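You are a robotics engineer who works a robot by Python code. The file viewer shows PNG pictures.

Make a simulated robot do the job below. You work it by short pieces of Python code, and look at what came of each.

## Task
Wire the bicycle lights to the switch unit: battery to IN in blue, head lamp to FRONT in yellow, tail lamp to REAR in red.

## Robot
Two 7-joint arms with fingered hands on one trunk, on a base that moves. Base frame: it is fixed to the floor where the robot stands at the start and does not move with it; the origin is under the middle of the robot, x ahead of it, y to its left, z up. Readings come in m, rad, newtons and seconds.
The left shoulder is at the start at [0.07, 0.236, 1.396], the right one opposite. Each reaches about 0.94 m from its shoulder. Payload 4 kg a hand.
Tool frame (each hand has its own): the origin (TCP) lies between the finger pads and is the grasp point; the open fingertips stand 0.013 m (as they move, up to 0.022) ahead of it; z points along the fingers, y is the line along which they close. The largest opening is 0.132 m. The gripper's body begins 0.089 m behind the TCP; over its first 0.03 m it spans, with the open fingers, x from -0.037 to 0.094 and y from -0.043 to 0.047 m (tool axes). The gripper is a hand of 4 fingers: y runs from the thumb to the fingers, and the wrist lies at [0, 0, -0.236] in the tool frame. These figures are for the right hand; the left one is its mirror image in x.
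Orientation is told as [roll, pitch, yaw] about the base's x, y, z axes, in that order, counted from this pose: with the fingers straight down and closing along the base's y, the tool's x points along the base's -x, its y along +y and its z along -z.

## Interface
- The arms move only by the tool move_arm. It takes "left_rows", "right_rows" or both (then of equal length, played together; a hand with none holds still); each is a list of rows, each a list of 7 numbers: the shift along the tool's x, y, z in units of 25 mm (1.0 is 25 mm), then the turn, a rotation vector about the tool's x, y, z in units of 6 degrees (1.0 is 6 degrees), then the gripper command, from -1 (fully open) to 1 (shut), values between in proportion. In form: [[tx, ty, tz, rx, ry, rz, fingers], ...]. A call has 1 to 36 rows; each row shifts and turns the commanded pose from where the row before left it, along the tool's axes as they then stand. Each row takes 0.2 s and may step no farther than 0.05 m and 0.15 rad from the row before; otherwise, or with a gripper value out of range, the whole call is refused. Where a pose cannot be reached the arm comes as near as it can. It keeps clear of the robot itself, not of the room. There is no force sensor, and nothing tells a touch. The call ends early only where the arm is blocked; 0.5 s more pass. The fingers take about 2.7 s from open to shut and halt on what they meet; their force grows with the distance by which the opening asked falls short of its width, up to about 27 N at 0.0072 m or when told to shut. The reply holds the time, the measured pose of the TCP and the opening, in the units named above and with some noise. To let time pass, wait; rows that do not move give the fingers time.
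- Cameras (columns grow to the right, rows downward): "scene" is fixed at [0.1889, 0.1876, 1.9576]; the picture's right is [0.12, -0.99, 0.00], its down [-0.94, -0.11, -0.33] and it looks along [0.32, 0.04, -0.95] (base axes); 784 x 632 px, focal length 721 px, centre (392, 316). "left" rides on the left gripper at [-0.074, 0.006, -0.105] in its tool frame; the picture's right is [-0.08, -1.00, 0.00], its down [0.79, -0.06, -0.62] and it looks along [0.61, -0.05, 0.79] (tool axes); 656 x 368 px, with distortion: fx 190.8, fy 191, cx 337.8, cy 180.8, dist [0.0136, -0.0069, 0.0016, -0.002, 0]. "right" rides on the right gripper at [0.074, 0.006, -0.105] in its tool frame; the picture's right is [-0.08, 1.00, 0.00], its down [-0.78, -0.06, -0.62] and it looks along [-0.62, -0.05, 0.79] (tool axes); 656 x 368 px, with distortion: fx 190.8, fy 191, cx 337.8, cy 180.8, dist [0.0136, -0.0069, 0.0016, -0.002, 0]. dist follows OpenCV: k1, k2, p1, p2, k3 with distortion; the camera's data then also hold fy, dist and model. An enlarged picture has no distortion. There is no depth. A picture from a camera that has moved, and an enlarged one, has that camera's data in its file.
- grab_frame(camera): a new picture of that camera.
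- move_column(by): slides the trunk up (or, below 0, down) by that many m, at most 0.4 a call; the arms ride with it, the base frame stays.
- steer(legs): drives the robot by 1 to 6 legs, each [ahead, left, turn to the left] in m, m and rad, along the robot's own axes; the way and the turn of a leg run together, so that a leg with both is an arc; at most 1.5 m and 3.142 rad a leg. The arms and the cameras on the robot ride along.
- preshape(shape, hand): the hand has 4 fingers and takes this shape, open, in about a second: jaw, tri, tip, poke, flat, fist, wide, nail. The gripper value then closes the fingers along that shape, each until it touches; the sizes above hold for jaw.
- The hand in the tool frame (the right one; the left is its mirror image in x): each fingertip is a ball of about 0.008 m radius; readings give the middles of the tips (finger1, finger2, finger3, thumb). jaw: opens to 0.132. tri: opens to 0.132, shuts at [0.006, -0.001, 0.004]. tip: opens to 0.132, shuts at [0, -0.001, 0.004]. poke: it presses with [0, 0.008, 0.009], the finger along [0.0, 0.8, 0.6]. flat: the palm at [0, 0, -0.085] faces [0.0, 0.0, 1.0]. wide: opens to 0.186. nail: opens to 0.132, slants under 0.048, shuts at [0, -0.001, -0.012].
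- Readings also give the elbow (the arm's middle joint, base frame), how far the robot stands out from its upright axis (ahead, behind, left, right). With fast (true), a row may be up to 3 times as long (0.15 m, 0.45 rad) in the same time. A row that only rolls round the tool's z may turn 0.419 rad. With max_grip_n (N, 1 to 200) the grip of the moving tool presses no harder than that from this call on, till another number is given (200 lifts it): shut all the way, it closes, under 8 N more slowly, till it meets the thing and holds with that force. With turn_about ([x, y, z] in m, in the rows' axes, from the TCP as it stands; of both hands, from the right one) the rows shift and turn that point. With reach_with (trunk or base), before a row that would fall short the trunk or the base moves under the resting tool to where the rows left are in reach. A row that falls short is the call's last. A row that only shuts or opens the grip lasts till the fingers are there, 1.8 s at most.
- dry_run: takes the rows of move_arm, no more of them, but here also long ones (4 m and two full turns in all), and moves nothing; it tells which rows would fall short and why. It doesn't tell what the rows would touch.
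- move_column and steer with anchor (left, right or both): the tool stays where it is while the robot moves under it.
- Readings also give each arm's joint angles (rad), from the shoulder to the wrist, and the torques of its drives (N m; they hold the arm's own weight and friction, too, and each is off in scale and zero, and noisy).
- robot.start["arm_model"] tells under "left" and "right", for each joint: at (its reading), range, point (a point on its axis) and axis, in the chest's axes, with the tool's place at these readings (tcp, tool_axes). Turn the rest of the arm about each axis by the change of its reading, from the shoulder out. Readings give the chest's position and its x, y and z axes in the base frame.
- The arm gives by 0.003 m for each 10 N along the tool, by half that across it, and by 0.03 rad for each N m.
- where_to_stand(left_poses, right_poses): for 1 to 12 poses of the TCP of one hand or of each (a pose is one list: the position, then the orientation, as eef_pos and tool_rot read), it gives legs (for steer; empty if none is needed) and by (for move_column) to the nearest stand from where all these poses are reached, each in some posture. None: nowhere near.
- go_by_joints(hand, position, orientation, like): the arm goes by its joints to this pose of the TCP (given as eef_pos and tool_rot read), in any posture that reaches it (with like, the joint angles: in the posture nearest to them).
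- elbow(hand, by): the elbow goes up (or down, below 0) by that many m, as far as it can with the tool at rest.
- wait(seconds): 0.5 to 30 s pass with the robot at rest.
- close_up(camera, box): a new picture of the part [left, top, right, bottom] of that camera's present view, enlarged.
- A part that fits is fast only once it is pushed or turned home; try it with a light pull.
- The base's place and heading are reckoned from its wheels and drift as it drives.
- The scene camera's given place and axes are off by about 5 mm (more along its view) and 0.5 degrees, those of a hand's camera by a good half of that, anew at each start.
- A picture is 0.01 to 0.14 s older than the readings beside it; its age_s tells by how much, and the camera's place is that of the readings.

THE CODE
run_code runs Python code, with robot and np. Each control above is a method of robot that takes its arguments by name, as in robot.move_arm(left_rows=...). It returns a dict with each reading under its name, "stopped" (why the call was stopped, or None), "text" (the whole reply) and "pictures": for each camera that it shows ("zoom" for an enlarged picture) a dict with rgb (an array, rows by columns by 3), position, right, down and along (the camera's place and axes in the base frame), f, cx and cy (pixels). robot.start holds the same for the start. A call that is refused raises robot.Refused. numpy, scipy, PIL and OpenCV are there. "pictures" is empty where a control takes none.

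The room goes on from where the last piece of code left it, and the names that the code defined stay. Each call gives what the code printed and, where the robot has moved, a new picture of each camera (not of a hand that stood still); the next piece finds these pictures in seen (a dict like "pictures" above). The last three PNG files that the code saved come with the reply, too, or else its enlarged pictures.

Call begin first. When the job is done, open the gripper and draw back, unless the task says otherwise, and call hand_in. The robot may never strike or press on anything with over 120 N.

Request:
begin()

```text
The code runs in /workdir/runs/start0.
clock: 0.0
left_eef_pos: [0.3397, 0.4025, 1.2978]
left_tool_rot: [-0.002, 0.002, 0.001]
left_finger_gap: 0.1316
left_shape: jaw
left_fingertips: [[-0.0234, 0.0737, 0.0056], [-0.0003, 0.0739, 0.0053], [0.0228, 0.0743, 0.0056], [0.0002, -0.0759, 0.0034]]
left_joint angles: [0.209, 2.307, 0.091, 2.265, -1.276, 0.745, -2.375]
left_joint torques: [6.56, 9.98, 6.26, -5.12, -0.21, -0.19, 0.0]
left_elbow: [0.0516, 0.4933, 1.6322]
right_eef_pos: [0.3358, -0.0147, 1.2966]
right_tool_rot: [-0.001, 0.003, -0.001]
right_finger_gap: 0.1316
right_shape: jaw
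right_fingertips: [[0.0229, 0.0737, 0.0054], [0.0006, 0.0741, 0.0059], [-0.0232, 0.0737, 0.0051], [0.0002, -0.0742, 0.0038]]
right_joint angles: [2.203, 0.304, -1.457, 2.154, -1.459, 0.665, 1.925]
right_joint torques: [14.61, 0.99, 6.01, -5.07, 0.1, -0.09, -0.07]
right_elbow: [0.3404, -0.3078, 1.6021]
trunk travel left (down, up): [-0.875, 0.065]
robot x, y, heading: [-0.0012, -0.001, -0.001]
stands out: [0.44, 0.288, 0.577, 0.374]
chest position: [0.0034, 0.0012, 1.3954]
chest axes: [[1.0, 0.0, -0.0023], [0.0, 1.0, -0.0013], [0.0023, 0.0013, 1.0]]
at 0 s; pictures: scene, right, left
```

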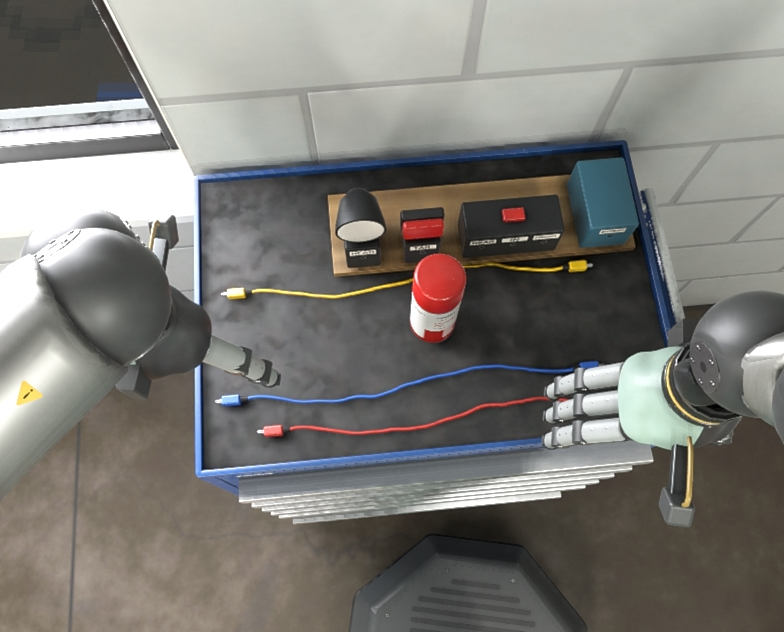

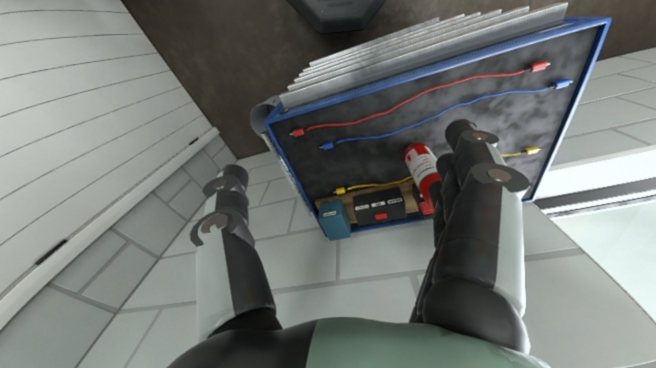

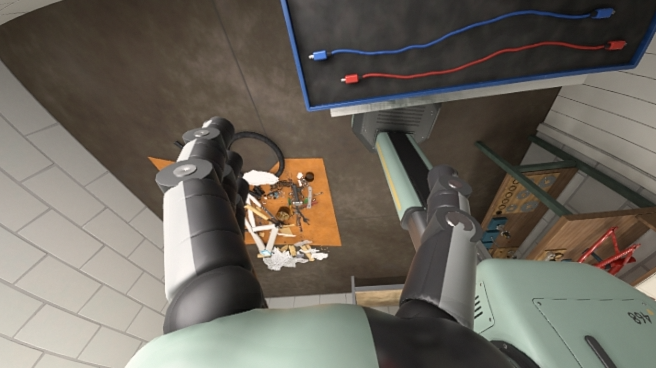

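```python
import json
from PIL import Image
print(robot.start.keys())
print(robot.start["arm_model"])
for k,v in robot.start["pictures"].items():
    print(k,{a:b for a,b in v.items() if a!='rgb'})
r=robot.close_up(camera="scene",box=[320,150,660,300])
Image.fromarray(r['pictures']['zoom']['rgb']).save('a.png')
print({a:b for a,b in r['pictures']['zoom'].items() if a!='rgb'}, r['pictures']['zoom']['rgb'].shape)
r=robot.close_up(camera="scene",box=[450,180,580,280])
Image.fromarray(r['pictures']['zoom']['rgb']).save('b.png')
r=robot.close_up(camera="scene",box=[200,360,330,460])
Image.fromarray(r['pictures']['zoom']['rgb']).save('c.png')
```

```text
dict_keys(['stopped', 'text', 'clock', 'left_eef_pos', 'left_tool_rot', 'left_finger_gap', 'left_shape', 'left_fingertips', 'left_joint angles', 'left_joint torques', 'left_elbow', 'right_eef_pos', 'right_tool_rot', 'right_finger_gap', 'right_shape', 'right_fingertips', 'right_joint angles', 'right_joint torques', 'right_elbow', 'trunk travel left (down, up)', 'robot x, y, heading', 'stands out', 'chest position', 'chest axes', 'pictures', 'arm_model'])
{'left': {'at': [0.20874, 2.30767, 0.09058, 2.26614, -1.27618, 0.74526, -2.37592], 'range': [[-1.15192, 2.96706], [-0.40143, 2.56563], [-2.56563, 2.56563], [0.03491, 2.51327], [-1.46608, 1.46608], [-2.00713, 2.00713], [-3.00197, 3.00197]], 'point': [[0.0668, 0.1604, 0.0006], [0.0668, 0.2337, 0.0007], [0.0522, 0.3108, 0.0693], [0.0481, 0.4887, 0.2379], [0.2957, 0.3594, 0.2001], [0.3328, 0.3979, 0.1426], [0.333, 0.3979, 0.0876]], 'axis': [[0.0, -1.0, -0.0013], [0.9778, -0.0003, 0.2094], [0.1407, -0.7398, -0.658], [0.2429, 0.6701, -0.7014], [-0.5069, -0.5288, -0.6808], [-0.721, 0.693, -0.0015], [-0.0036, -0.0015, 1.0]], 'slides': [False, False, False, False, False, False, False],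 'tcp': [0.3337, 0.3982, -0.0937], 'tool_axes': [[-1.0, -0.0001, -0.0036], [-0.0001, 1.0, 0.0015], [0.0036, 0.0015, -1.0]]}, 'right': {'at': [2.20348, 0.30299, -1.45683, 2.15304, -1.45944, 0.66532, 1.92475], 'range': [[-1.15192, 2.96706], [-0.40143, 2.56563], [-2.56563, 2.56563], [0.03491, 2.51327], [-1.46608, 1.46608], [-2.00713, 2.00713], [-3.00197, 3.00197]], 'point': [[0.0668, -0.1641, 0.0002], [0.0668, -0.2373, 0.0001], [0.1469, -0.2685, 0.0591], [0.3391, -0.3114, 0.2051], [0.2839, -0.035, 0.2002], [0.3295, -0.0181, 0.1387], [0.3297, -0.018, 0.0837]], 'axis': [[0.0, -1.0, -0.0013], [0.5931, 0.0011, -0.8051], [0.7684, -0.299, 0.5657], [-0.6166, -0.1096, 0.7796], [0.7359, 0.2715, 0.6203], [-0.3465, 0.9381, 0.0004], [0.0033, 0.0017, -1.0]], 'slides': [False, False, False, False, False, False, False], 'tcp': [0.3303, -0.0177, -0.0977], 'tool_axes': [[-1.0, 0.0001, -0.0033], [0.0001, 1.0, 0.0017], [0.0033, 0.0017, -1.0]]}}
scene {'position': array([0.1889, 0.1876, 1.9576]), 'right': array([ 0.1202, -0.9928,  0.    ]), 'down': array([-0.9388, -0.1136, -0.3253]), 'along': array([ 0.323 ,  0.0391, -0.9456]), 'f': 720.6, 'cx': 392.0, 'cy': 316.0, 'age_s': 0.127}
right {'position': array([ 0.2613, -0.0082,  1.4   ]), 'right': array([7.70e-02, 9.97e-01, 5.00e-04]), 'down': array([ 0.7853, -0.061 ,  0.6161]), 'along': array([ 0.6142, -0.047 , -0.7877]), 'f': 190.8, 'cx': 337.8, 'cy': 180.8, 'fy': 191.0, 'dist': array([ 0.0136, -0.0069,  0.0016, -0.002 ,  0.    ]), 'model': 'radial', 'age_s': 0.104}
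left {'position': array([0.4149, 0.4067, 1.4051]), 'right': array([ 7.71e-02, -9.97e-01,  8.00e-04]), 'down': array([-0.784 , -0.0601,  0.6179]), 'along': array([-0.6159, -0.0482, -0.7863]), 'f': 190.8, 'cx': 337.8, 'cy': 180.8, 'fy': 191.0, 'dist': array([ 0.0136, -0.0069,  0.0016, -0.002 ,  0.    ]), 'model': 'radial', 'age_s': 0.13}
{'position': array([0.1889, 0.1876, 1.9576]), 'right': array([ 0.1202, -0.9928,  0.    ]), 'down': array([-0.9388, -0.1136, -0.3253]), 'along': array([ 0.323 ,  0.0391, -0.9456]), 'f': 1661.6, 'cx': 166.0, 'cy': 525.8, 'age_s': 0.127} (632, 784, 3)
at 0 s; pictures: a.png, b.png, c.png
```

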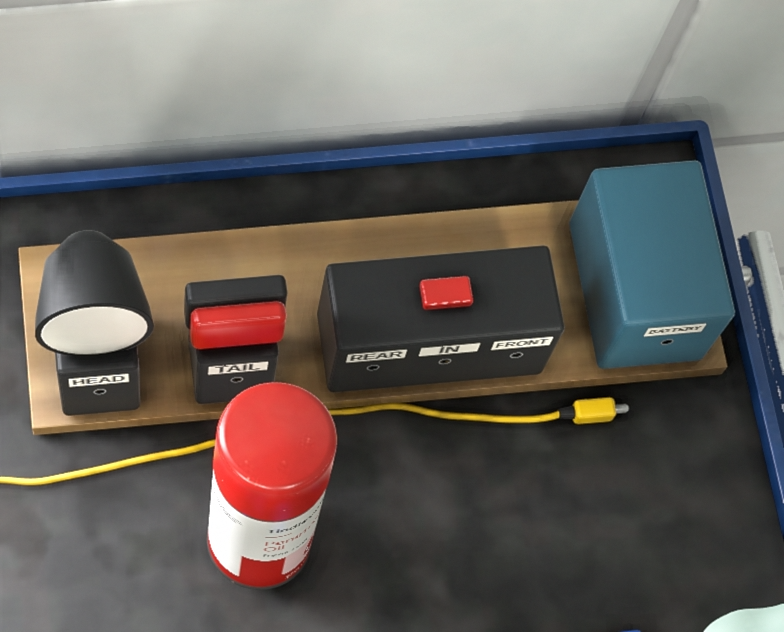

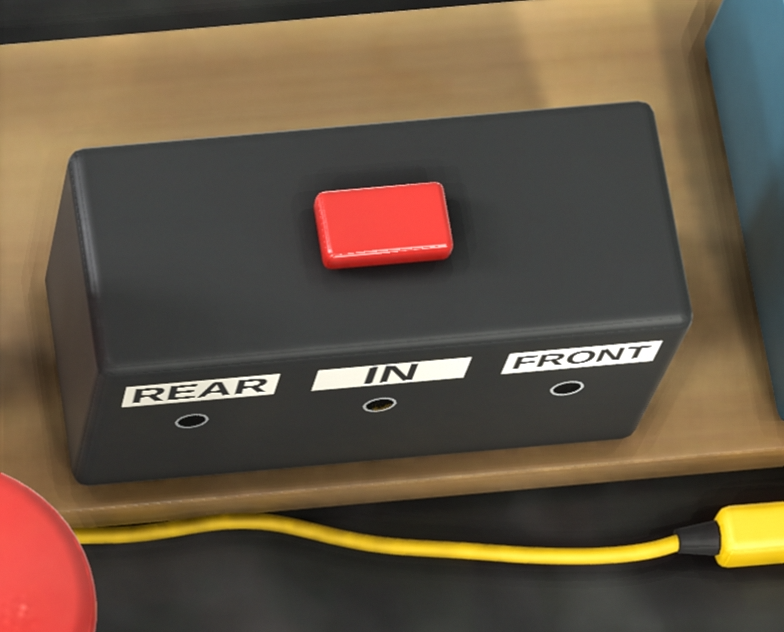

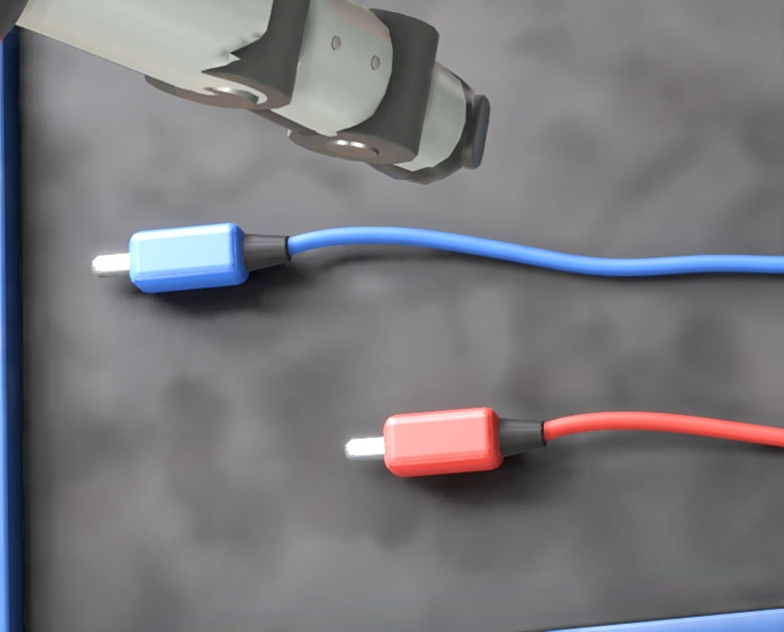

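```python
import cv2
from scipy.spatial.transform import Rotation as Rot
from PIL import Image, ImageDraw
np.set_printoptions(precision=4,suppress=True,linewidth=150)
def ray(p,u,v):
    if 'dist' in p and p['dist'] is not None:
        K=np.array([[p['f'],0,p['cx']],[0,p.get('fy',p['f']),p['cy']],[0,0,1.]])
        xy=cv2.undistortPoints(np.array([[[u,v]]],float),K,np.array(p['dist']))[0,0]
    else:
        xy=np.array([(u-p['cx'])/p['f'],(v-p['cy'])/p.get('fy',p['f'])])
    d=np.array(p['along'])+xy[0]*np.array(p['right'])+xy[1]*np.array(p['down'])
    return np.array(p['position']),d/np.linalg.norm(d)
def onz(p,u,v,z):
    o,d=ray(p,u,v); return o+d*(z-o[2])/d[2]
def tri(obs):
    A=np.zeros((3,3));b=np.zeros(3);rs=[]
    for p,u,v in obs:
        o,d=ray(p,u,v);M=np.eye(3)-np.outer(d,d);A+=M;b+=M@o;rs.append((o,d))
    X=np.linalg.solve(A,b)
    return X,[round(float(np.linalg.norm(np.cross(X-o,d))),4) for o,d in rs]
def proj(p,X):
    X=np.array(X,float)-np.array(p['position'])
    c=np.array([X@p['right'],X@p['down'],X@p['along']])
    x,y=c[0]/c[2],c[1]/c[2]
    if 'dist' in p and p['dist'] is not None:
        k1,k2,p1,p2,k3=p['dist'];r2=x*x+y*y;k=1+k1*r2+k2*r2*r2+k3*r2**3
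        x,y=x*k+2*p1*x*y+p2*(r2+2*x*x),y*k+p1*(r2+2*y*y)+2*p2*x*y
    return np.array([p['cx']+p['f']*x,p['cy']+p.get('fy',p['f'])*y])
S0=robot.start['pictures']
s,R_,L_=S0['scene'],S0['right'],S0['left']
print('blueL',tri([(s,230,400),(R_,562,84),(L_,320,56)]))
print('redL',tri([(s,273,431),(R_,540,66),(L_,351,79)]))
print('blueR',tri([(s,589,365),(R_,326,146),(L_,604,14)]))
print('redR',tri([(R_,297,133),(L_,617,46)]))
print('yelR',tri([(s,577,266),(R_,340,191)]))
print('yelL',tri([(s,236,293),(R_,532,151)]))
print('button',tri([(s,514,214),(R_,381,217)]))
print('corner',tri([(s,197,474),(R_,610,19),(L_,306,110)]))
```

```text
blueL (array([0.3756, 0.4358, 0.9792]), [0.0012, 0.0018, 0.0009])
redL (array([0.3408, 0.372 , 0.9787]), [0.0031, 0.0015, 0.002])
blueR (array([ 0.4829, -0.0551,  0.9728]), [0.0033, 0.0007, 0.0029])
redR (array([ 0.4407, -0.1177,  0.9759]), [0.0013, 0.0013])
yelR (array([ 0.6349, -0.0321,  0.9726]), [0.0023, 0.0023])
yelL (array([0.5315, 0.457 , 0.9792]), [0.0006, 0.0006])
button (array([0.6656, 0.0762, 1.0541]), [0.0024, 0.0024])
corner (array([0.2721, 0.4636, 0.9753]), [0.003, 0.0018, 0.0023])
at 0 s; pictures: none, as the robot has not moved
```

```python
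R0=np.diag([-1.,1,-1])
def RM(rpy): return Rot.from_euler('xyz',rpy).as_matrix()@R0
def RPY(R): return Rot.from_matrix(R@R0.T).as_euler('xyz')
def RD(r,p,y): return RM(np.radians([r,p,y]))
st={'last':robot.start}
grip={'left':-1.,'right':-1.}
def upd(r):
    if 'right_eef_pos' in r: st['last']=r
    if r.get('stopped'): print('STOPPED:',r['stopped'])
    return r
def pose(h,r=None):
    r=r or st['last']; return np.array(r[h+'_eef_pos']),RM(r[h+'_tool_rot'])
def mkrows(p0,Ra,p1,Rb,g,step=0.03,ang=0.12,nmin=1):
    rv=Rot.from_matrix(Ra.T@Rb).as_rotvec()
    n=int(max(nmin,np.ceil(np.linalg.norm(p1-p0)/step),np.ceil(np.linalg.norm(rv)/ang)))
    rows=[];R=Ra.copy();dR=Rot.from_rotvec(rv/n).as_matrix()
    for i in range(n):
        t=R.T@(p1-p0)/n
        rows.append([float(a) for a in list(t/0.025)+list(np.degrees(rv/n)/6)+[g]])
        R=R@dR
    return rows
def show(h,r=None):
    r=r or st['last']
    print(h,'t',r.get('clock'),'pos',np.array(r[h+'_eef_pos']),'rpy',np.degrees(r[h+'_tool_rot']).round(1),'gap',r[h+'_finger_gap'],'q',np.array(r[h+'_joint angles']).round(2))
def play(h,rows,**kw):
    r=None
    for i in range(0,len(rows),36):
        r=upd(robot.move_arm(**{h+'_rows':rows[i:i+36]},**kw))
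        if r.get('stopped'): break
    return r
def goto(h,p,R=None,g=None,step=0.03,ang=0.12,nmin=1,quiet=False,**kw):
    p0,Ra=pose(h)
    if R is None: R=Ra
    if g is not None: grip[h]=g
    r=play(h,mkrows(p0,Ra,np.array(p,float),R,grip[h],step,ang,nmin),**kw)
    if not quiet: show(h)
    return r
def dry(h,poses):
    p0,Ra=pose(h);rows=[]
    for p,R in poses:
        rows+=mkrows(p0,Ra,np.array(p,float),R,grip[h],0.08,0.3);p0,Ra=np.array(p,float),R
    r=robot.dry_run(**{h+'_rows':rows});print(len(rows),r['text']);return r
def zoom(cam,box,name=None):
    r=robot.close_up(camera=cam,box=[int(round(b)) for b in box]);p=r['pictures']['zoom']
    if name: Image.fromarray(p['rgb']).save(name)
    return p
def frame(cam):
    r=robot.grab_frame(camera=cam);return r['pictures'][cam]
print('can base',onz(s,433,322,0.968),'can top',[onz(s,439,277,z) for z in (1.08,1.1,1.12,1.14)])
dry('right',[([0.45,-0.03,1.2],RD(0,0,0))])
```

```text
can base [0.5249 0.1685 0.968 ] can top [array([0.5498, 0.1692, 1.08  ]), array([0.5416, 0.1696, 1.1   ]), array([0.5334, 0.17  , 1.12  ]), array([0.5251, 0.1704, 1.14  ])]
2 every row is in reach
right fingertips at the last pose, as now bent (base frame): [[0.426, 0.043, 1.195], [0.449, 0.043, 1.195], [0.472, 0.043, 1.196], [0.449, -0.106, 1.196]]
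at 0 s; pictures: scene
```

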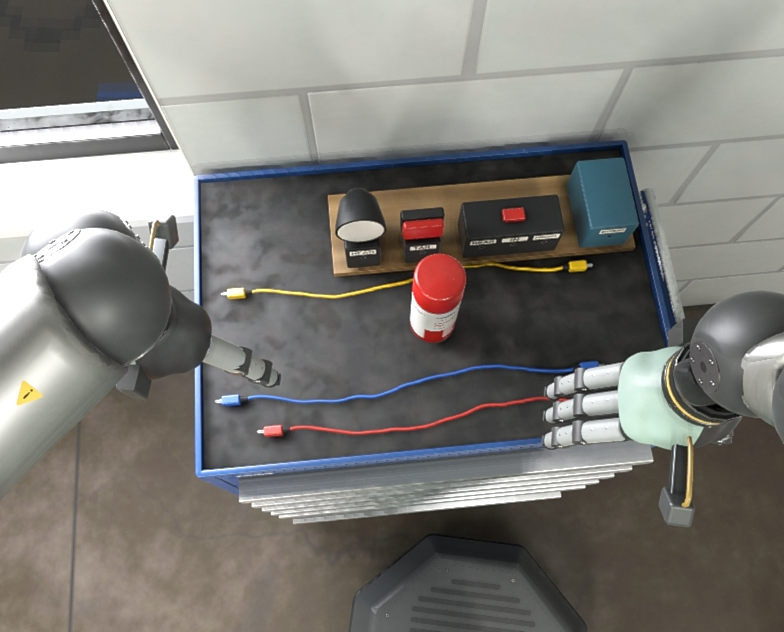

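```python
goto('right',[0.46,-0.03,1.2],RD(0,0,0))
goto('right',[0.50,-0.02,1.06],RD(0,0,0))
A1=frame('right')
print({a:b for a,b in A1.items() if a!='rgb'})
Z1=zoom('right',[230,60,490,206],'a.png')
```

```text
right t 2.3 pos [ 0.4588 -0.0319  1.2001] rpy [-0.1  0.1 -0.1] gap 0.1316 q [ 2.22  0.26 -1.97  1.92 -1.15  0.51  1.64]
right t 3.9 pos [ 0.4997 -0.0187  1.0604] rpy [-0.1 -0.1  0.2] gap 0.1316 q [ 1.94  0.14 -2.12  1.72 -1.03  0.28  1.56]
{'position': array([ 0.4239, -0.0136,  1.1649]), 'right': array([ 0.0754,  0.9972, -0.0037]), 'down': array([ 0.7839, -0.0571,  0.6182]), 'along': array([ 0.6163, -0.0496, -0.7859]), 'f': 190.8, 'cx': 337.8, 'cy': 180.8, 'fy': 191.0, 'dist': array([ 0.0136, -0.0069,  0.0016, -0.002 ,  0.    ]), 'model': 'radial', 'age_s': 0.116}
at 4 s; pictures: scene, right, a.png
```

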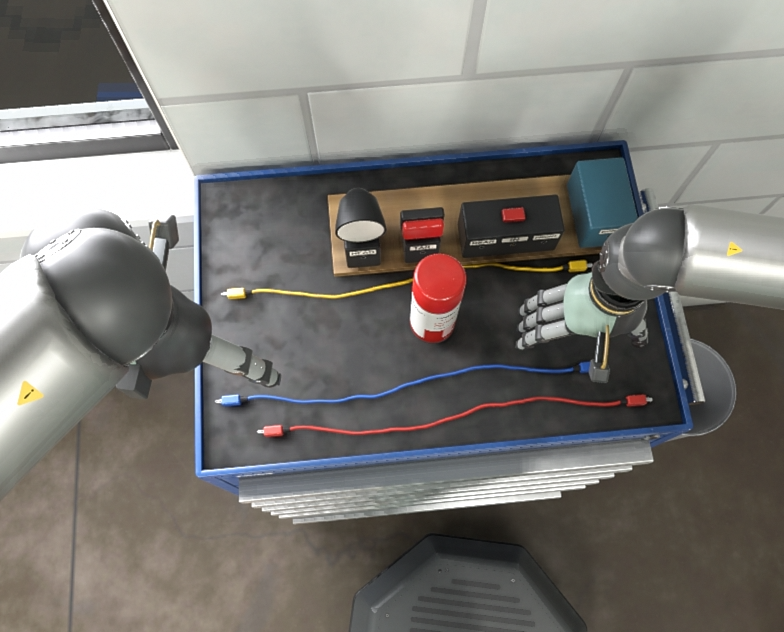

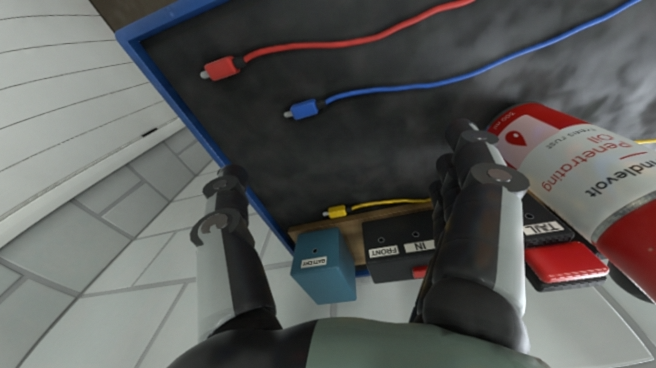

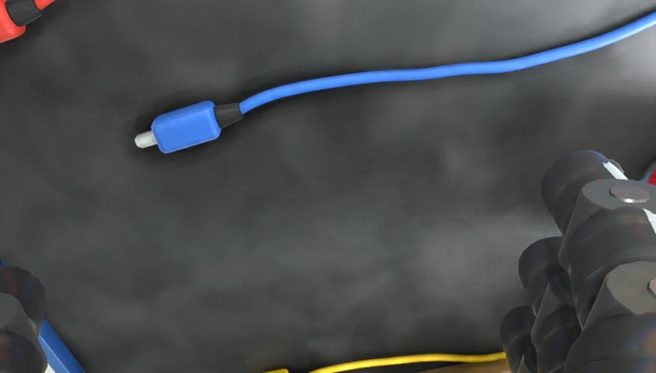

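```python
Z1=zoom('right',[285,195,435,279],'a.png')
goto('right',[0.50,-0.02,1.10],RD(0,0,0))
for sh in ['tri','tip','nail']:
    r=upd(robot.preshape(shape=sh,hand='right'))
    print(sh,r['right_finger_gap'],r['right_fingertips'])
    for g in (0.5,0.8):
        r=upd(robot.move_arm(right_rows=[[0,0,0,0,0,0,g]]));grip['right']=g
        print(sh,g,r['right_finger_gap'],r['right_fingertips'])
    if sh=='tri': Image.fromarray(frame('right')['rgb']).save('b.png')
    if sh=='tip': Image.fromarray(frame('right')['rgb']).save('c.png')
```

```text
right t 4.8 pos [ 0.4998 -0.0192  1.0998] rpy [-0.1 -0.1  0.2] gap 0.1316 q [ 2.01  0.16 -2.09  1.75 -1.06  0.35  1.56]
tri 0.1317 [[0.0229, 0.0737, 0.0054], [0.0006, 0.0741, 0.0059], [-0.0225, 0.1008, -0.0095], [0.0001, -0.0754, 0.0045]]
tri 0.5 0.0351 [[0.0232, 0.0244, 0.005], [0.0005, 0.0238, 0.0049], [-0.0226, 0.0999, -0.0105], [-0.0003, -0.0279, 0.0037]]
tri 0.8 0.0117 [[0.0232, 0.0105, 0.0039], [0.0, 0.0099, 0.004], [-0.0226, 0.0999, -0.0105], [0.0002, -0.0111, 0.001]]
tip 0.132 [[0.0235, 0.0972, -0.008], [0.0001, 0.0735, 0.006], [-0.0223, 0.1019, -0.012], [0.0002, -0.0728, 0.0052]]
tip 0.5 0.0325 [[0.0234, 0.1015, -0.0109], [0.0, 0.0234, 0.0049], [-0.0227, 0.1012, -0.0102], [-0.0001, -0.0267, 0.0034]]
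tip 0.8 0.0129 [[0.0228, 0.0988, -0.009], [-0.0002, 0.0119, 0.0046], [-0.0231, 0.0994, -0.0102], [-0.0007, -0.0152, 0.003]]
nail 0.131 [[0.0232, 0.103, -0.0128], [-0.0002, 0.0724, 0.0066], [-0.0229, 0.1017, -0.012], [0.0005, -0.0707, 0.0052]]
nail 0.5 0.0336 [[0.023, 0.1026, -0.0117], [-0.0004, 0.0232, -0.0117], [-0.0234, 0.1028, -0.0134], [0.0002, -0.0276, -0.0121]]
nail 0.8 0.0128 [[0.0235, 0.1003, -0.0097], [-0.0007, 0.0141, -0.011], [-0.0226, 0.1001, -0.0102], [0.0001, -0.0164, -0.0116]]
at 20 s; pictures: scene, right, a.png, b.png, c.png
```

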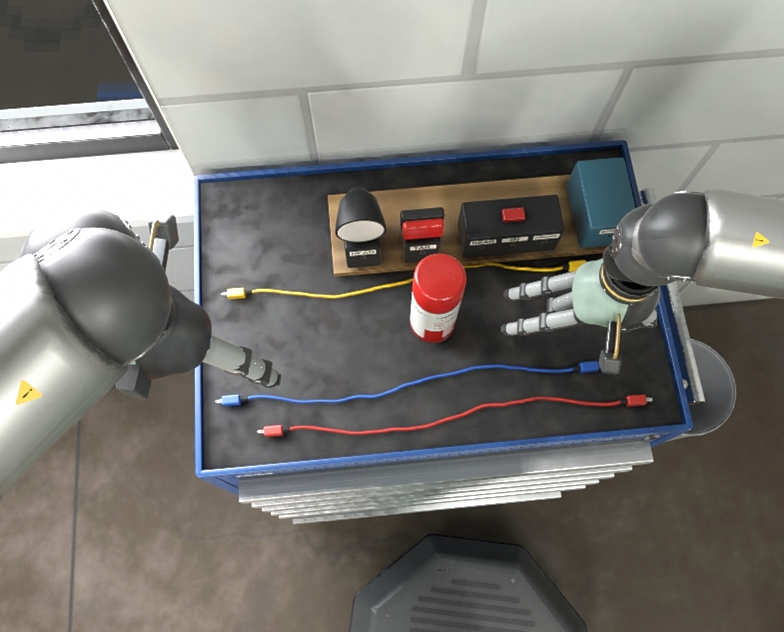

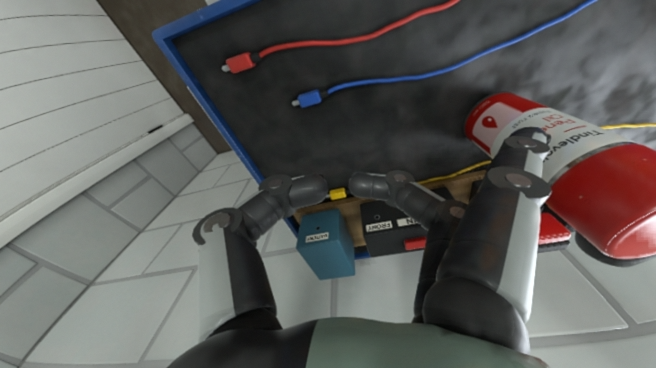

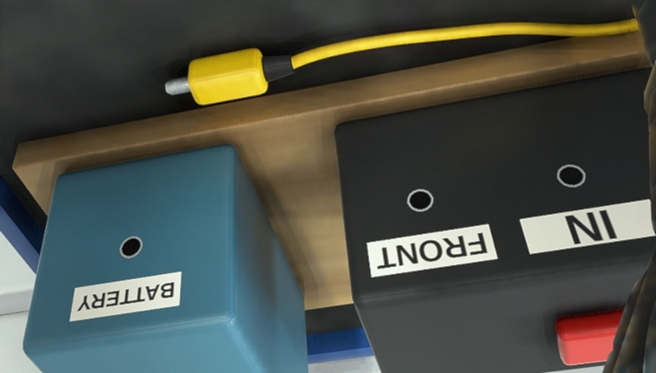

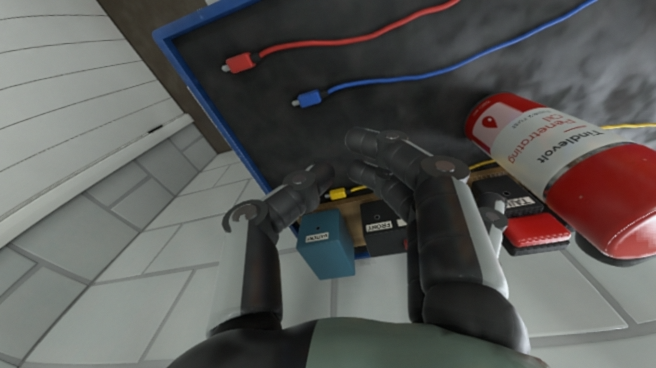

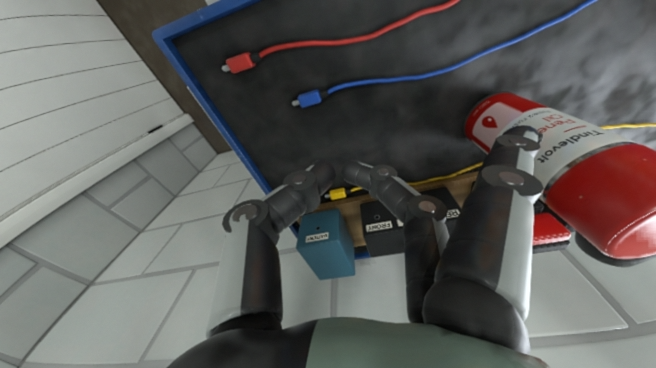

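```python
for n,(u,v) in dict(FL=(197,474),RL=(197,177),RR=(627,143),FR=(692,430)).items(): print(n,onz(s,u,v,0.982))
for n,(u,v) in dict(bFL=(334,273),bRL=(328,196),bFR=(635,246)).items(): print(n,onz(s,u,v,0.98))
ZS=zoom('scene',[440,170,640,290])
def sp(u,v): # from first a.png zoom
    return ((u-166)/1661.6*720.6+392,(v-525.8)/1661.6*720.6+316)
print('BAT',tri([(s,*sp(667,342)),(Z1,131,246)]))
print('FRONT',tri([(s,*sp(516,355)),(Z1,420,200)]))
print('IN',tri([(s,*sp(445,361)),(Z1,571,176)]))
for n,uv in dict(REAR=(373,368),TAIL=(237,380),HEAD=(100,392)).items(): print(n,onz(s,*sp(*uv),1.005))
zoom('scene',[390,240,490,350],'a.png')
zoom('scene',[325,175,455,280],'b.png')
```

```text
FL [0.2701 0.459  0.982 ]
RL [0.71   0.5519 0.982 ]
RR [ 0.8497 -0.1019  0.982 ]
FR [ 0.4086 -0.1962  0.982 ]
bFL [0.5787 0.3204 0.98  ]
bRL [0.7029 0.3479 0.98  ]
bFR [ 0.6753 -0.1169  0.98  ]
BAT (array([ 0.6711, -0.0681,  1.0102]), [0.0022, 0.0022])
FRONT (array([0.6483, 0.0254, 1.0134]), [0.0019, 0.0019])
IN (array([0.6381, 0.0689, 1.0145]), [0.0018, 0.0018])
REAR [0.6337 0.1107 1.005 ]
TAIL [0.6153 0.1945 1.005 ]
HEAD [0.5969 0.2784 1.005 ]
at 20 s; pictures: a.png, b.png
```

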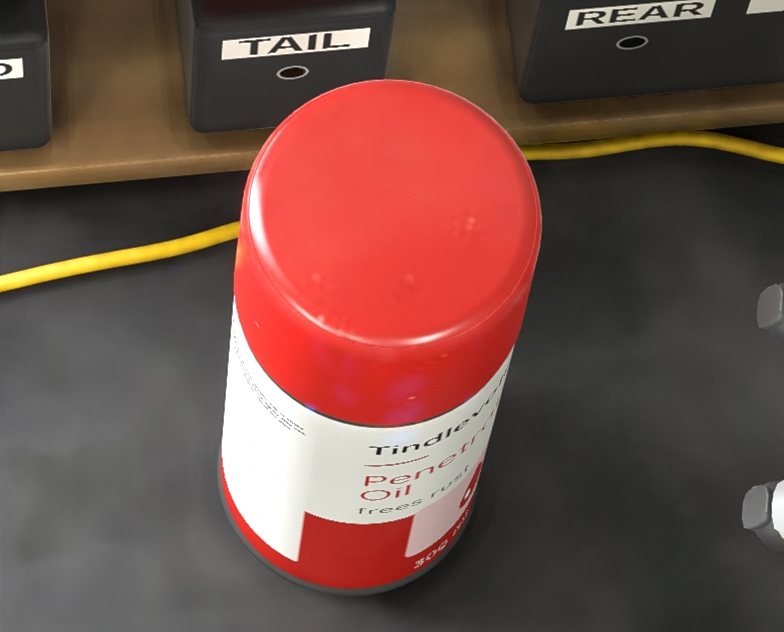

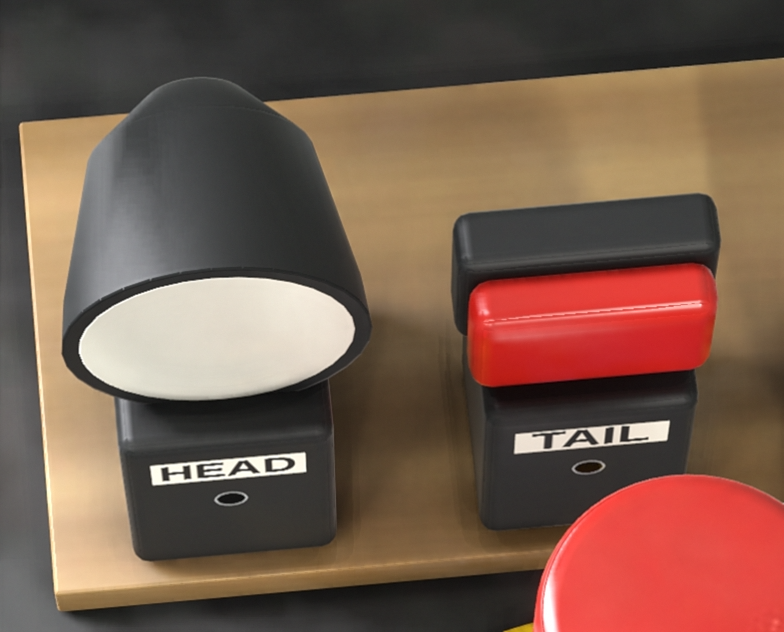

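```python
import time
upd(robot.preshape(shape='tip',hand='right'));grip['right']=-1
goto('right',[0.42,-0.17,1.2],RD(0,0,0))
dry('left',[([0.40,0.35,1.28],RD(0,0,96)),([0.47,0.25,1.26],RD(0,0,192)),([0.525,0.169,1.22],RD(0,0,192)),([0.525,0.169,1.09],RD(0,0,192)),([0.525,0.169,1.22],RD(0,0,192)),([0.637,0.466,1.22],RD(0,0,192)),([0.637,0.466,1.09],RD(0,0,192))])
```

```text
right t 22.5 pos [ 0.4214 -0.1703  1.1997] rpy [ 0.1 -0.1  0.2] gap 0.1319 q [ 2.34  0.65 -2.09  2.22 -1.19  0.45  1.5 ]
24 left hand would fall short: row 14, 16, 17, 18 (row 14: joint 2, 5 at its end (1 is at the shoulder); short by 0.007 m and 0.0 rad; another posture of the arm reaches the last pose; with reach_with the robot looks for a place from which the rows are in reach)
left fingertips at the last pose, as now bent (base frame): [[0.63, 0.39, 1.086], [0.652, 0.394, 1.086], [0.675, 0.399, 1.086], [0.621, 0.541, 1.087]]
at 23 s; pictures: scene, right
```

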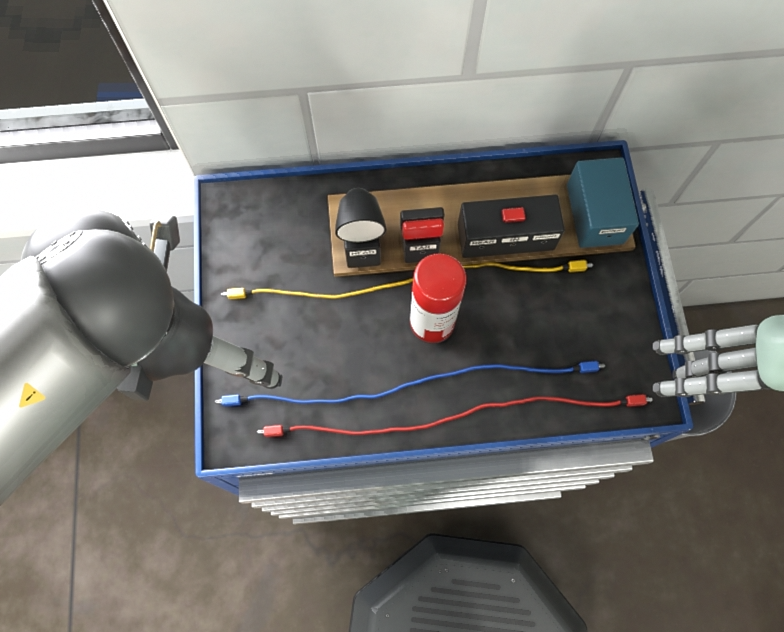

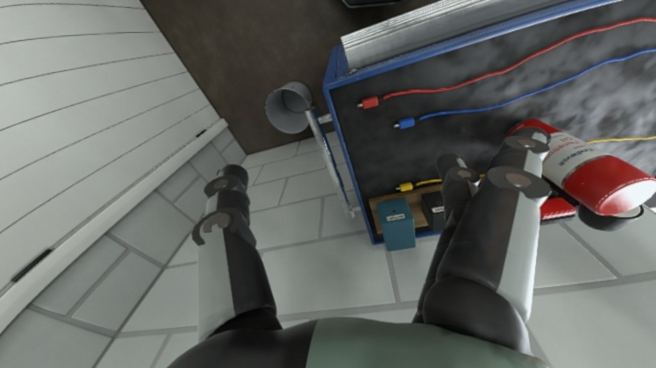

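```python
from scipy.optimize import least_squares
AM=robot.start['arm_model']
def fk(h,q,chest=None):
    m=AM[h];R=np.eye(3);t=np.zeros(3);pts=[]
    for i in range(7):
        a=np.array(m['axis'][i]);a/=np.linalg.norm(a);p=np.array(m['point'][i])
        pts.append(R@p+t)
        Ri=Rot.from_rotvec(a*(q[i]-m['at'][i])).as_matrix()
        t=t+R@(p-Ri@p);R=R@Ri
    c=np.array(st['last']['chest position']) if chest is None else np.array(chest)
    return R@np.array(m['tcp'])+t+c,R@np.array(m['tool_axes']).T,[p+c for p in pts]
rng=np.random.default_rng(0)
def ik(h,p,R,q0=None,n=8,chest=None,wc=0.004):
    rg=np.array(AM[h]['range']);mid=rg.mean(1);hw=(rg[:,1]-rg[:,0])/2;out=[]
    def f(q):
        P,Q,_=fk(h,q,chest)
        return np.r_[P-p,0.3*Rot.from_matrix(Q.T@R).as_rotvec(),wc*((q-mid)/hw)**3]
    for k in range(n if q0 is None else 1):
        x=mid+hw*rng.uniform(-.8,.8,7) if q0 is None else np.clip(q0,rg[:,0]+1e-3,rg[:,1]-1e-3)
        s_=least_squares(f,x,bounds=(rg[:,0],rg[:,1]),max_nfev=60)
        e=np.linalg.norm(s_.fun[:6])
        if e<0.002 and not any(np.abs(o[1]-s_.x).max()<0.3 for o in out):
            out.append((float(np.min(np.minimum(s_.x-rg[:,0],rg[:,1]-s_.x))),s_.x,fk(h,s_.x,chest)[2][3]))
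    return sorted(out,key=lambda o:-o[0])
def pik(name,h,p,R,**k):
    o=ik(h,np.array(p),R,**k);print(name,h,'none' if not o else '')
    for m,q,e in o[:3]: print('    margin %.2f'%m,q.round(2),'elbow',e.round(2))
    return o
def Rg(h,yaw,tilt,roll=0):
    # pin heading yaw (deg), fingers tilted toward it, camera behind; roll about the pin axis
    b=R0 if h=='right' else Rot.from_euler('z',np.pi).as_matrix()@R0
    return Rot.from_euler('z',yaw,degrees=True).as_matrix()@Rot.from_euler('x',roll,degrees=True).as_matrix()@Rot.from_euler('y',-tilt,degrees=True).as_matrix()@b
print(Rg('right',0,40))
t=time.time()
pik('can','left',[0.525,0.169,1.09],RD(0,0,192))
pik('can up','left',[0.525,0.169,1.2],RD(0,0,192))
pik('can put','left',[0.637,0.466,1.09],RD(0,0,192))
for h in ('right','left'):
    pik('blueR',h,[0.483,-0.055,0.978],Rg(h,-80,42))
    pik('blueL',h,[0.376,0.436,0.978],Rg(h,100,42))
    pik('BAT',h,[0.655,-0.07,1.012],Rg(h,12,42))
    pik('HEAD',h,[0.58,0.275,1.012],Rg(h,12,42))
print(time.time()-t)
```

```text
[[-0.766   0.      0.6428]
 [ 0.      1.      0.    ]
 [-0.6428  0.     -0.766 ]]
can left 
    margin 0.32 [ 1.98  0.52 -2.14  1.8  -1.14  0.27  1.44] elbow [0.36 0.38 1.51]
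can up left 
    margin 0.00 [-1.11  2.57  1.28  1.76 -1.47  0.37  1.36] elbow [0.35 0.4  1.52]
can put left 
    margin 0.27 [1.88 0.12 2.3  1.01 1.05 0.65 2.16] elbow [0.4  0.3  1.48]
    margin 0.20 [ 1.84  0.66 -2.28  0.9  -1.27  0.5   0.45] elbow [0.35 0.43 1.45]
blueR right none
blueL right none
BAT right 
    margin 0.61 [ 0.94  0.54 -1.17  1.71 -0.86 -0.95  0.29] elbow [ 0.33 -0.39  1.22]
HEAD right 
    margin 0.08 [ 0.86 -0.32 -1.28  1.1  -0.31 -1.3  -0.13] elbow [ 0.32 -0.1   1.19]
blueR left 
    margin 0.68 [ 0.99  0.61 -1.4   1.81 -0.79 -0.21 -0.51] elbow [0.33 0.41 1.24]
    margin 0.00 [ 0.16 -0.4  -0.24  1.74  1.29 -1.9   2.35] elbow [0.15 0.09 1.09]
blueL left none
BAT left 
    margin 0.41 [ 0.82  0.01 -1.09  1.35 -0.42 -1.51  0.08] elbow [0.33 0.21 1.17]
HEAD left 
    margin 0.48 [ 1.04  0.99 -1.38  2.03 -0.98 -1.01  0.88] elbow [0.26 0.51 1.29]
    margin 0.46 [ 0.09  0.47 -0.15  2.05 -0.68 -1.33 -0.34] elbow [0.13 0.39 1.09]
    margin 0.44 [ 0.02  0.37 -0.14  2.07 -0.26 -1.35 -0.81] elbow [0.11 0.36 1.07]
8.949775695800781
at 23 s; pictures: none, as the robot has not moved
```

```python
upd(robot.move_column(by=0.05));show('left');show('right');print(st['last']['chest position'])
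qL=np.array(st['last']['left_joint angles'])
o=pik('pre','left',[0.42,0.36,1.25],RD(0,0,192),q0=np.array([1.98,0.52,-2.14,1.8,-1.14,0.27,1.44]))
q1=o[0][1]
for a in np.linspace(0,1,7):
    P,Q,pts=fk('left',qL+(q1-qL)*a);print(P.round(3),Q[:,2].round(2),pts[3].round(2))
pik('up','left',[0.525,0.169,1.2],RD(0,0,192),q0=q1)
```

```text
left t 23.7 pos [0.3392 0.4007 1.3484] rpy [-0.1  0.1  0.1] gap 0.1316 q [ 0.21  2.31  0.09  2.27 -1.27  0.74 -2.38]
right t 23.7 pos [ 0.422  -0.1692  1.2469] rpy [0.3 0.2 0.2] gap 0.1319 q [ 2.33  0.65 -2.1   2.22 -1.18  0.45  1.5 ]
[0.0031, 0.0013, 1.4456]
pre left 
    margin 0.02 [ 2.52  1.09 -2.36  2.13 -1.45  0.38  1.11] elbow [0.19 0.53 1.58]
[0.336 0.4   1.351] [ 0. -0. -1.] [0.05 0.49 1.68]
[0.326 0.426 1.318] [ 0.11 -0.21 -0.97] [0.   0.54 1.6 ]
[0.338 0.402 1.273] [ 0.14 -0.4  -0.91] [0.01 0.57 1.52]
[0.363 0.35  1.241] [ 0.09 -0.5  -0.86] [0.06 0.58 1.46]
[0.385 0.306 1.226] [ 0.   -0.47 -0.88] [0.13 0.58 1.46]
[0.403 0.304 1.225] [-0.04 -0.29 -0.96] [0.18 0.56 1.5 ]
[0.42 0.36 1.25] [-0. -0. -1.] [0.19 0.53 1.58]
up left 
    margin 0.31 [ 2.13  0.51 -2.17  1.82 -1.16  0.4   1.46] elbow [0.35 0.38 1.6 ]
at 24 s; pictures: scene, right, left
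```

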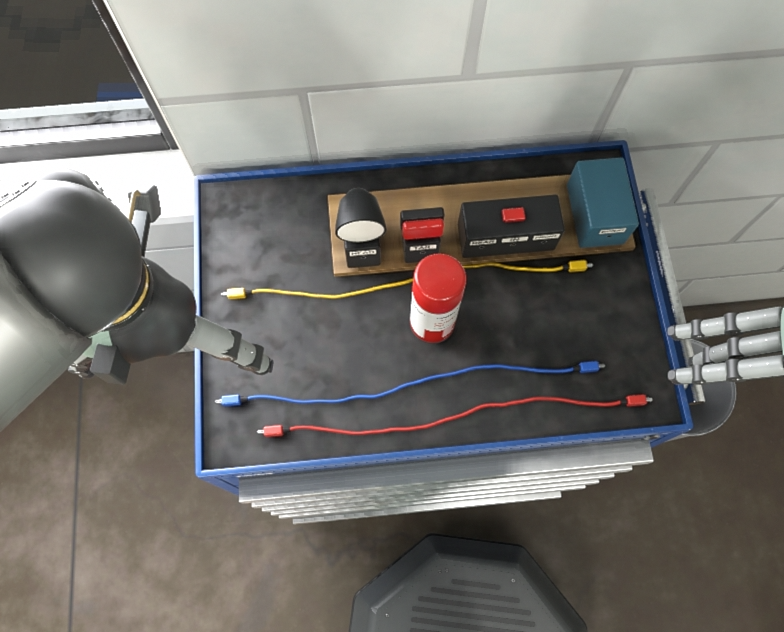

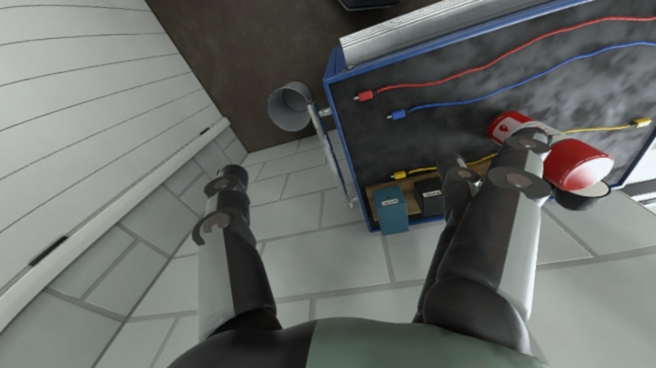

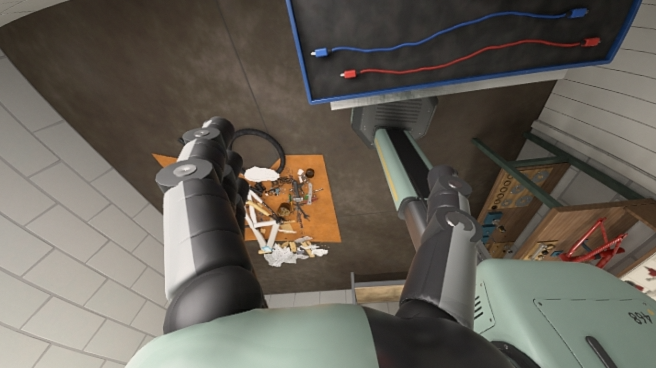

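```python
def gj(h,p,R,q):
    r=upd(robot.go_by_joints(hand=h,position=[float(a) for a in p],orientation=[float(a) for a in RPY(R)],like=[float(a) for a in q]));show(h);return r
SC0=zoom('scene',[380,240,500,350])
gj('left',[0.44,0.33,1.25],RD(0,0,192),[2.4,0.95,-2.3,2.1,-1.4,0.38,1.2])
goto('left',[0.525,0.169,1.20],RD(0,0,192))
```

```text
left t 29.9 pos [0.4393 0.3297 1.2496] rpy [   0.2   -0.1 -167.8] gap 0.1316 q [ 2.5   0.99 -2.35  2.12 -1.36  0.41  1.2 ]
left t 32.5 pos [0.5262 0.1695 1.1999] rpy [  -0.1   -0.2 -168.3] gap 0.1317 q [ 2.16  0.5  -2.19  1.84 -1.14  0.41  1.47]
at 32 s; pictures: scene, left, 035_zoom.png
```

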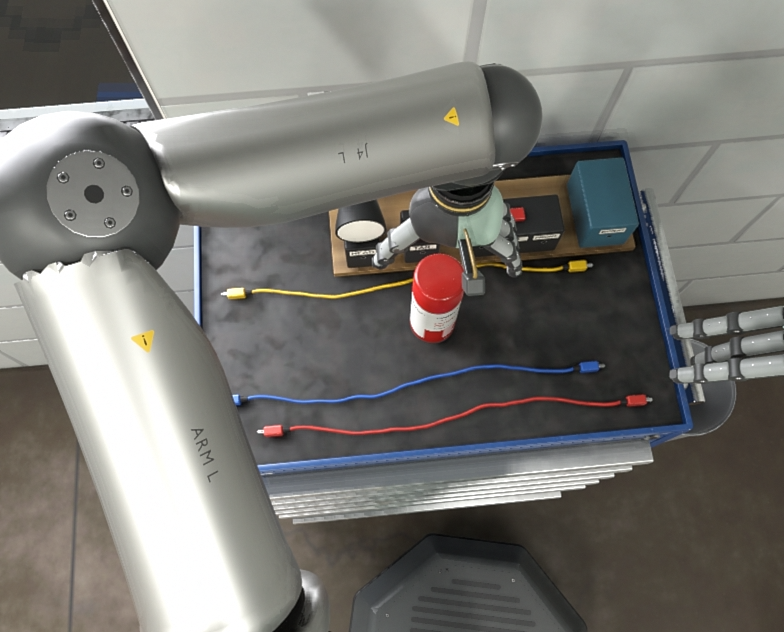

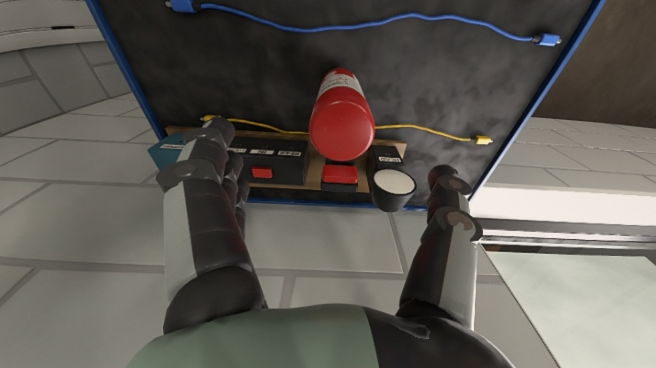

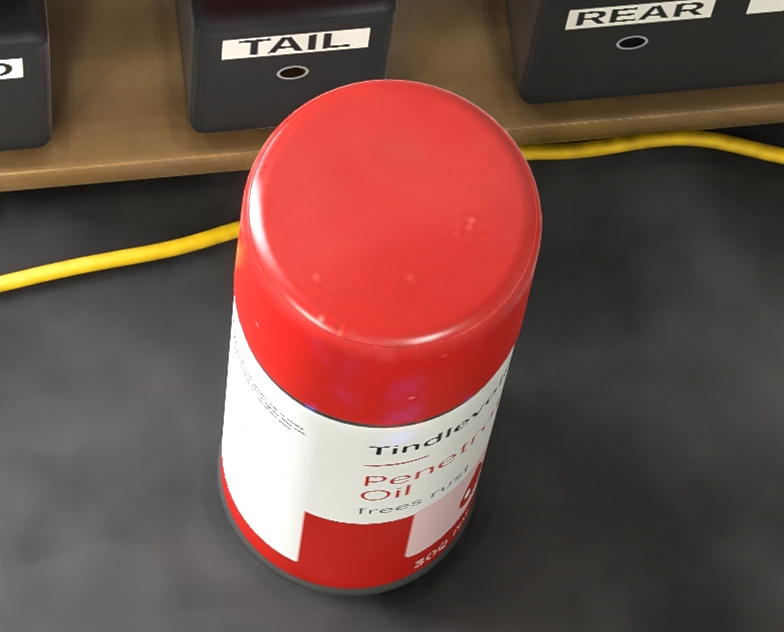

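```python
L=seen['left']
print(tri([(L,342,132),(s,440.3,276.9)]))
for z in (1.13,1.14,1.15): print(onz(L,342,132,z),np.linalg.norm(onz(L,309,132,z)-onz(L,375,132,z)), onz(L,342,160,z),onz(L,342,101,z))
```

```text
(array([0.5206, 0.1691, 1.1531]), [0.0005, 0.0005])
[0.5307 0.1725 1.13  ] 0.06419918926590747 [0.5611 0.1818 1.13  ] [0.5031 0.1642 1.13  ]
[0.5265 0.1711 1.14  ] 0.06054319898880564 [0.5552 0.1798 1.14  ] [0.5006 0.1632 1.14  ]
[0.5224 0.1696 1.15  ] 0.0568872087117039 [0.5494 0.1778 1.15  ] [0.498  0.1622 1.15  ]
at 32 s; pictures: none, as the robot has not moved
```

```python
CAN=np.array([0.524,0.170,1.09])
goto('left',[0.524,0.170,1.16],RD(0,0,192),g=-0.6)
goto('left',CAN,RD(0,0,192),step=0.015)
def fingers(h,g,n=1,**kw):
    grip[h]=g;r=upd(robot.move_arm(**{h+'_rows':[[0,0,0,0,0,0,g]]*n},**kw));show(h);print('  tips',r[h+'_fingertips']);return r
fingers('left',1,n=2,max_grip_n=20)
```

```text
left t 33.4 pos [0.5226 0.1702 1.159 ] rpy [  -0.2    0.3 -168.2] gap 0.1151 q [ 2.09  0.5  -2.22  1.86 -1.08  0.32  1.49]
left t 35.0 pos [0.5239 0.1697 1.0896] rpy [   0.     0.2 -167.8] gap 0.104 q [ 1.92  0.49 -2.21  1.8  -1.05  0.19  1.48]
left t 37.6 pos [0.5238 0.1693 1.09  ] rpy [  -0.1    0.2 -167.7] gap 0.0594 q [ 1.92  0.49 -2.21  1.8  -1.05  0.19  1.48]
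  tips [[-0.0224, 0.0272, 0.0049], [0.0001, 0.0373, 0.0046], [0.023, 0.0328, 0.0055], [0.0001, -0.0452, 0.0043]]
at 38 s; pictures: scene, left
```

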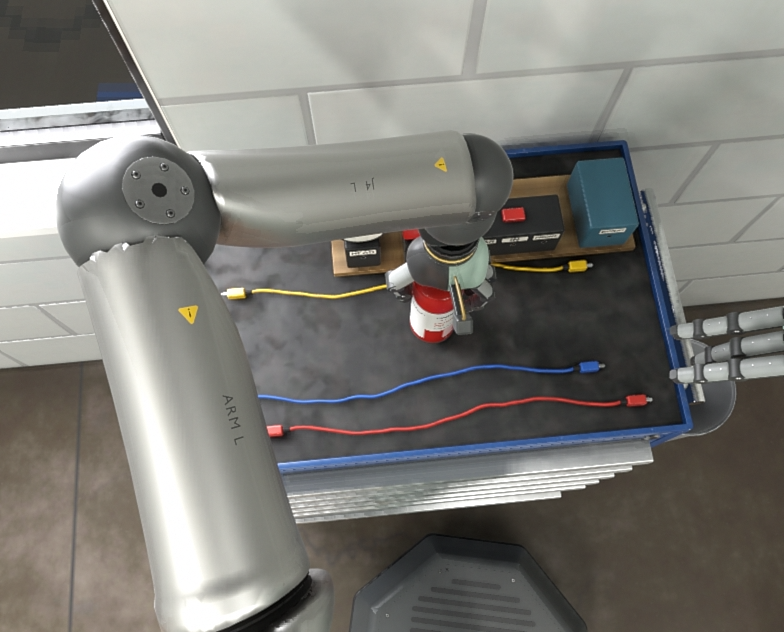

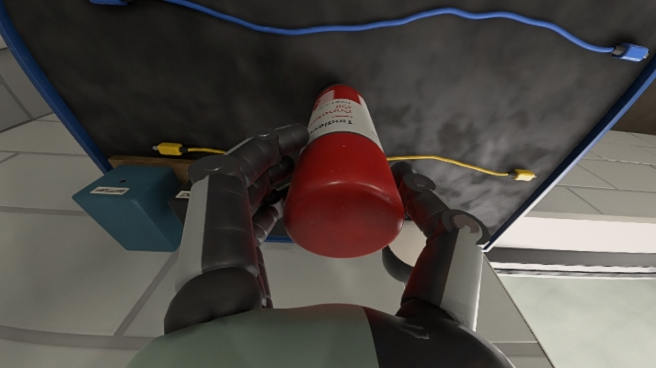

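```python
Rc=RD(0,0,192)
goto('left',CAN+[0,0,0.04],Rc,step=0.008)
Image.fromarray(frame('left')['rgb']).save('a.png')
dry('left',[([0.49,0.30,1.13],Rc),([0.52,0.43,1.13],Rc),([0.632,0.462,1.13],Rc),([0.632,0.462,1.09],Rc)])
```

```text
left t 39.3 pos [0.5261 0.1711 1.1326] rpy [   0.4   -0.5 -168.2] gap 0.0538 q [ 1.99  0.52 -2.17  1.82 -1.11  0.27  1.46]
7 every row is in reach
left fingertips at the last pose, as now bent (base frame): [[0.613, 0.433, 1.085], [0.638, 0.428, 1.085], [0.659, 0.437, 1.085], [0.622, 0.503, 1.086]]
at 39 s; pictures: scene, left, a.png
```

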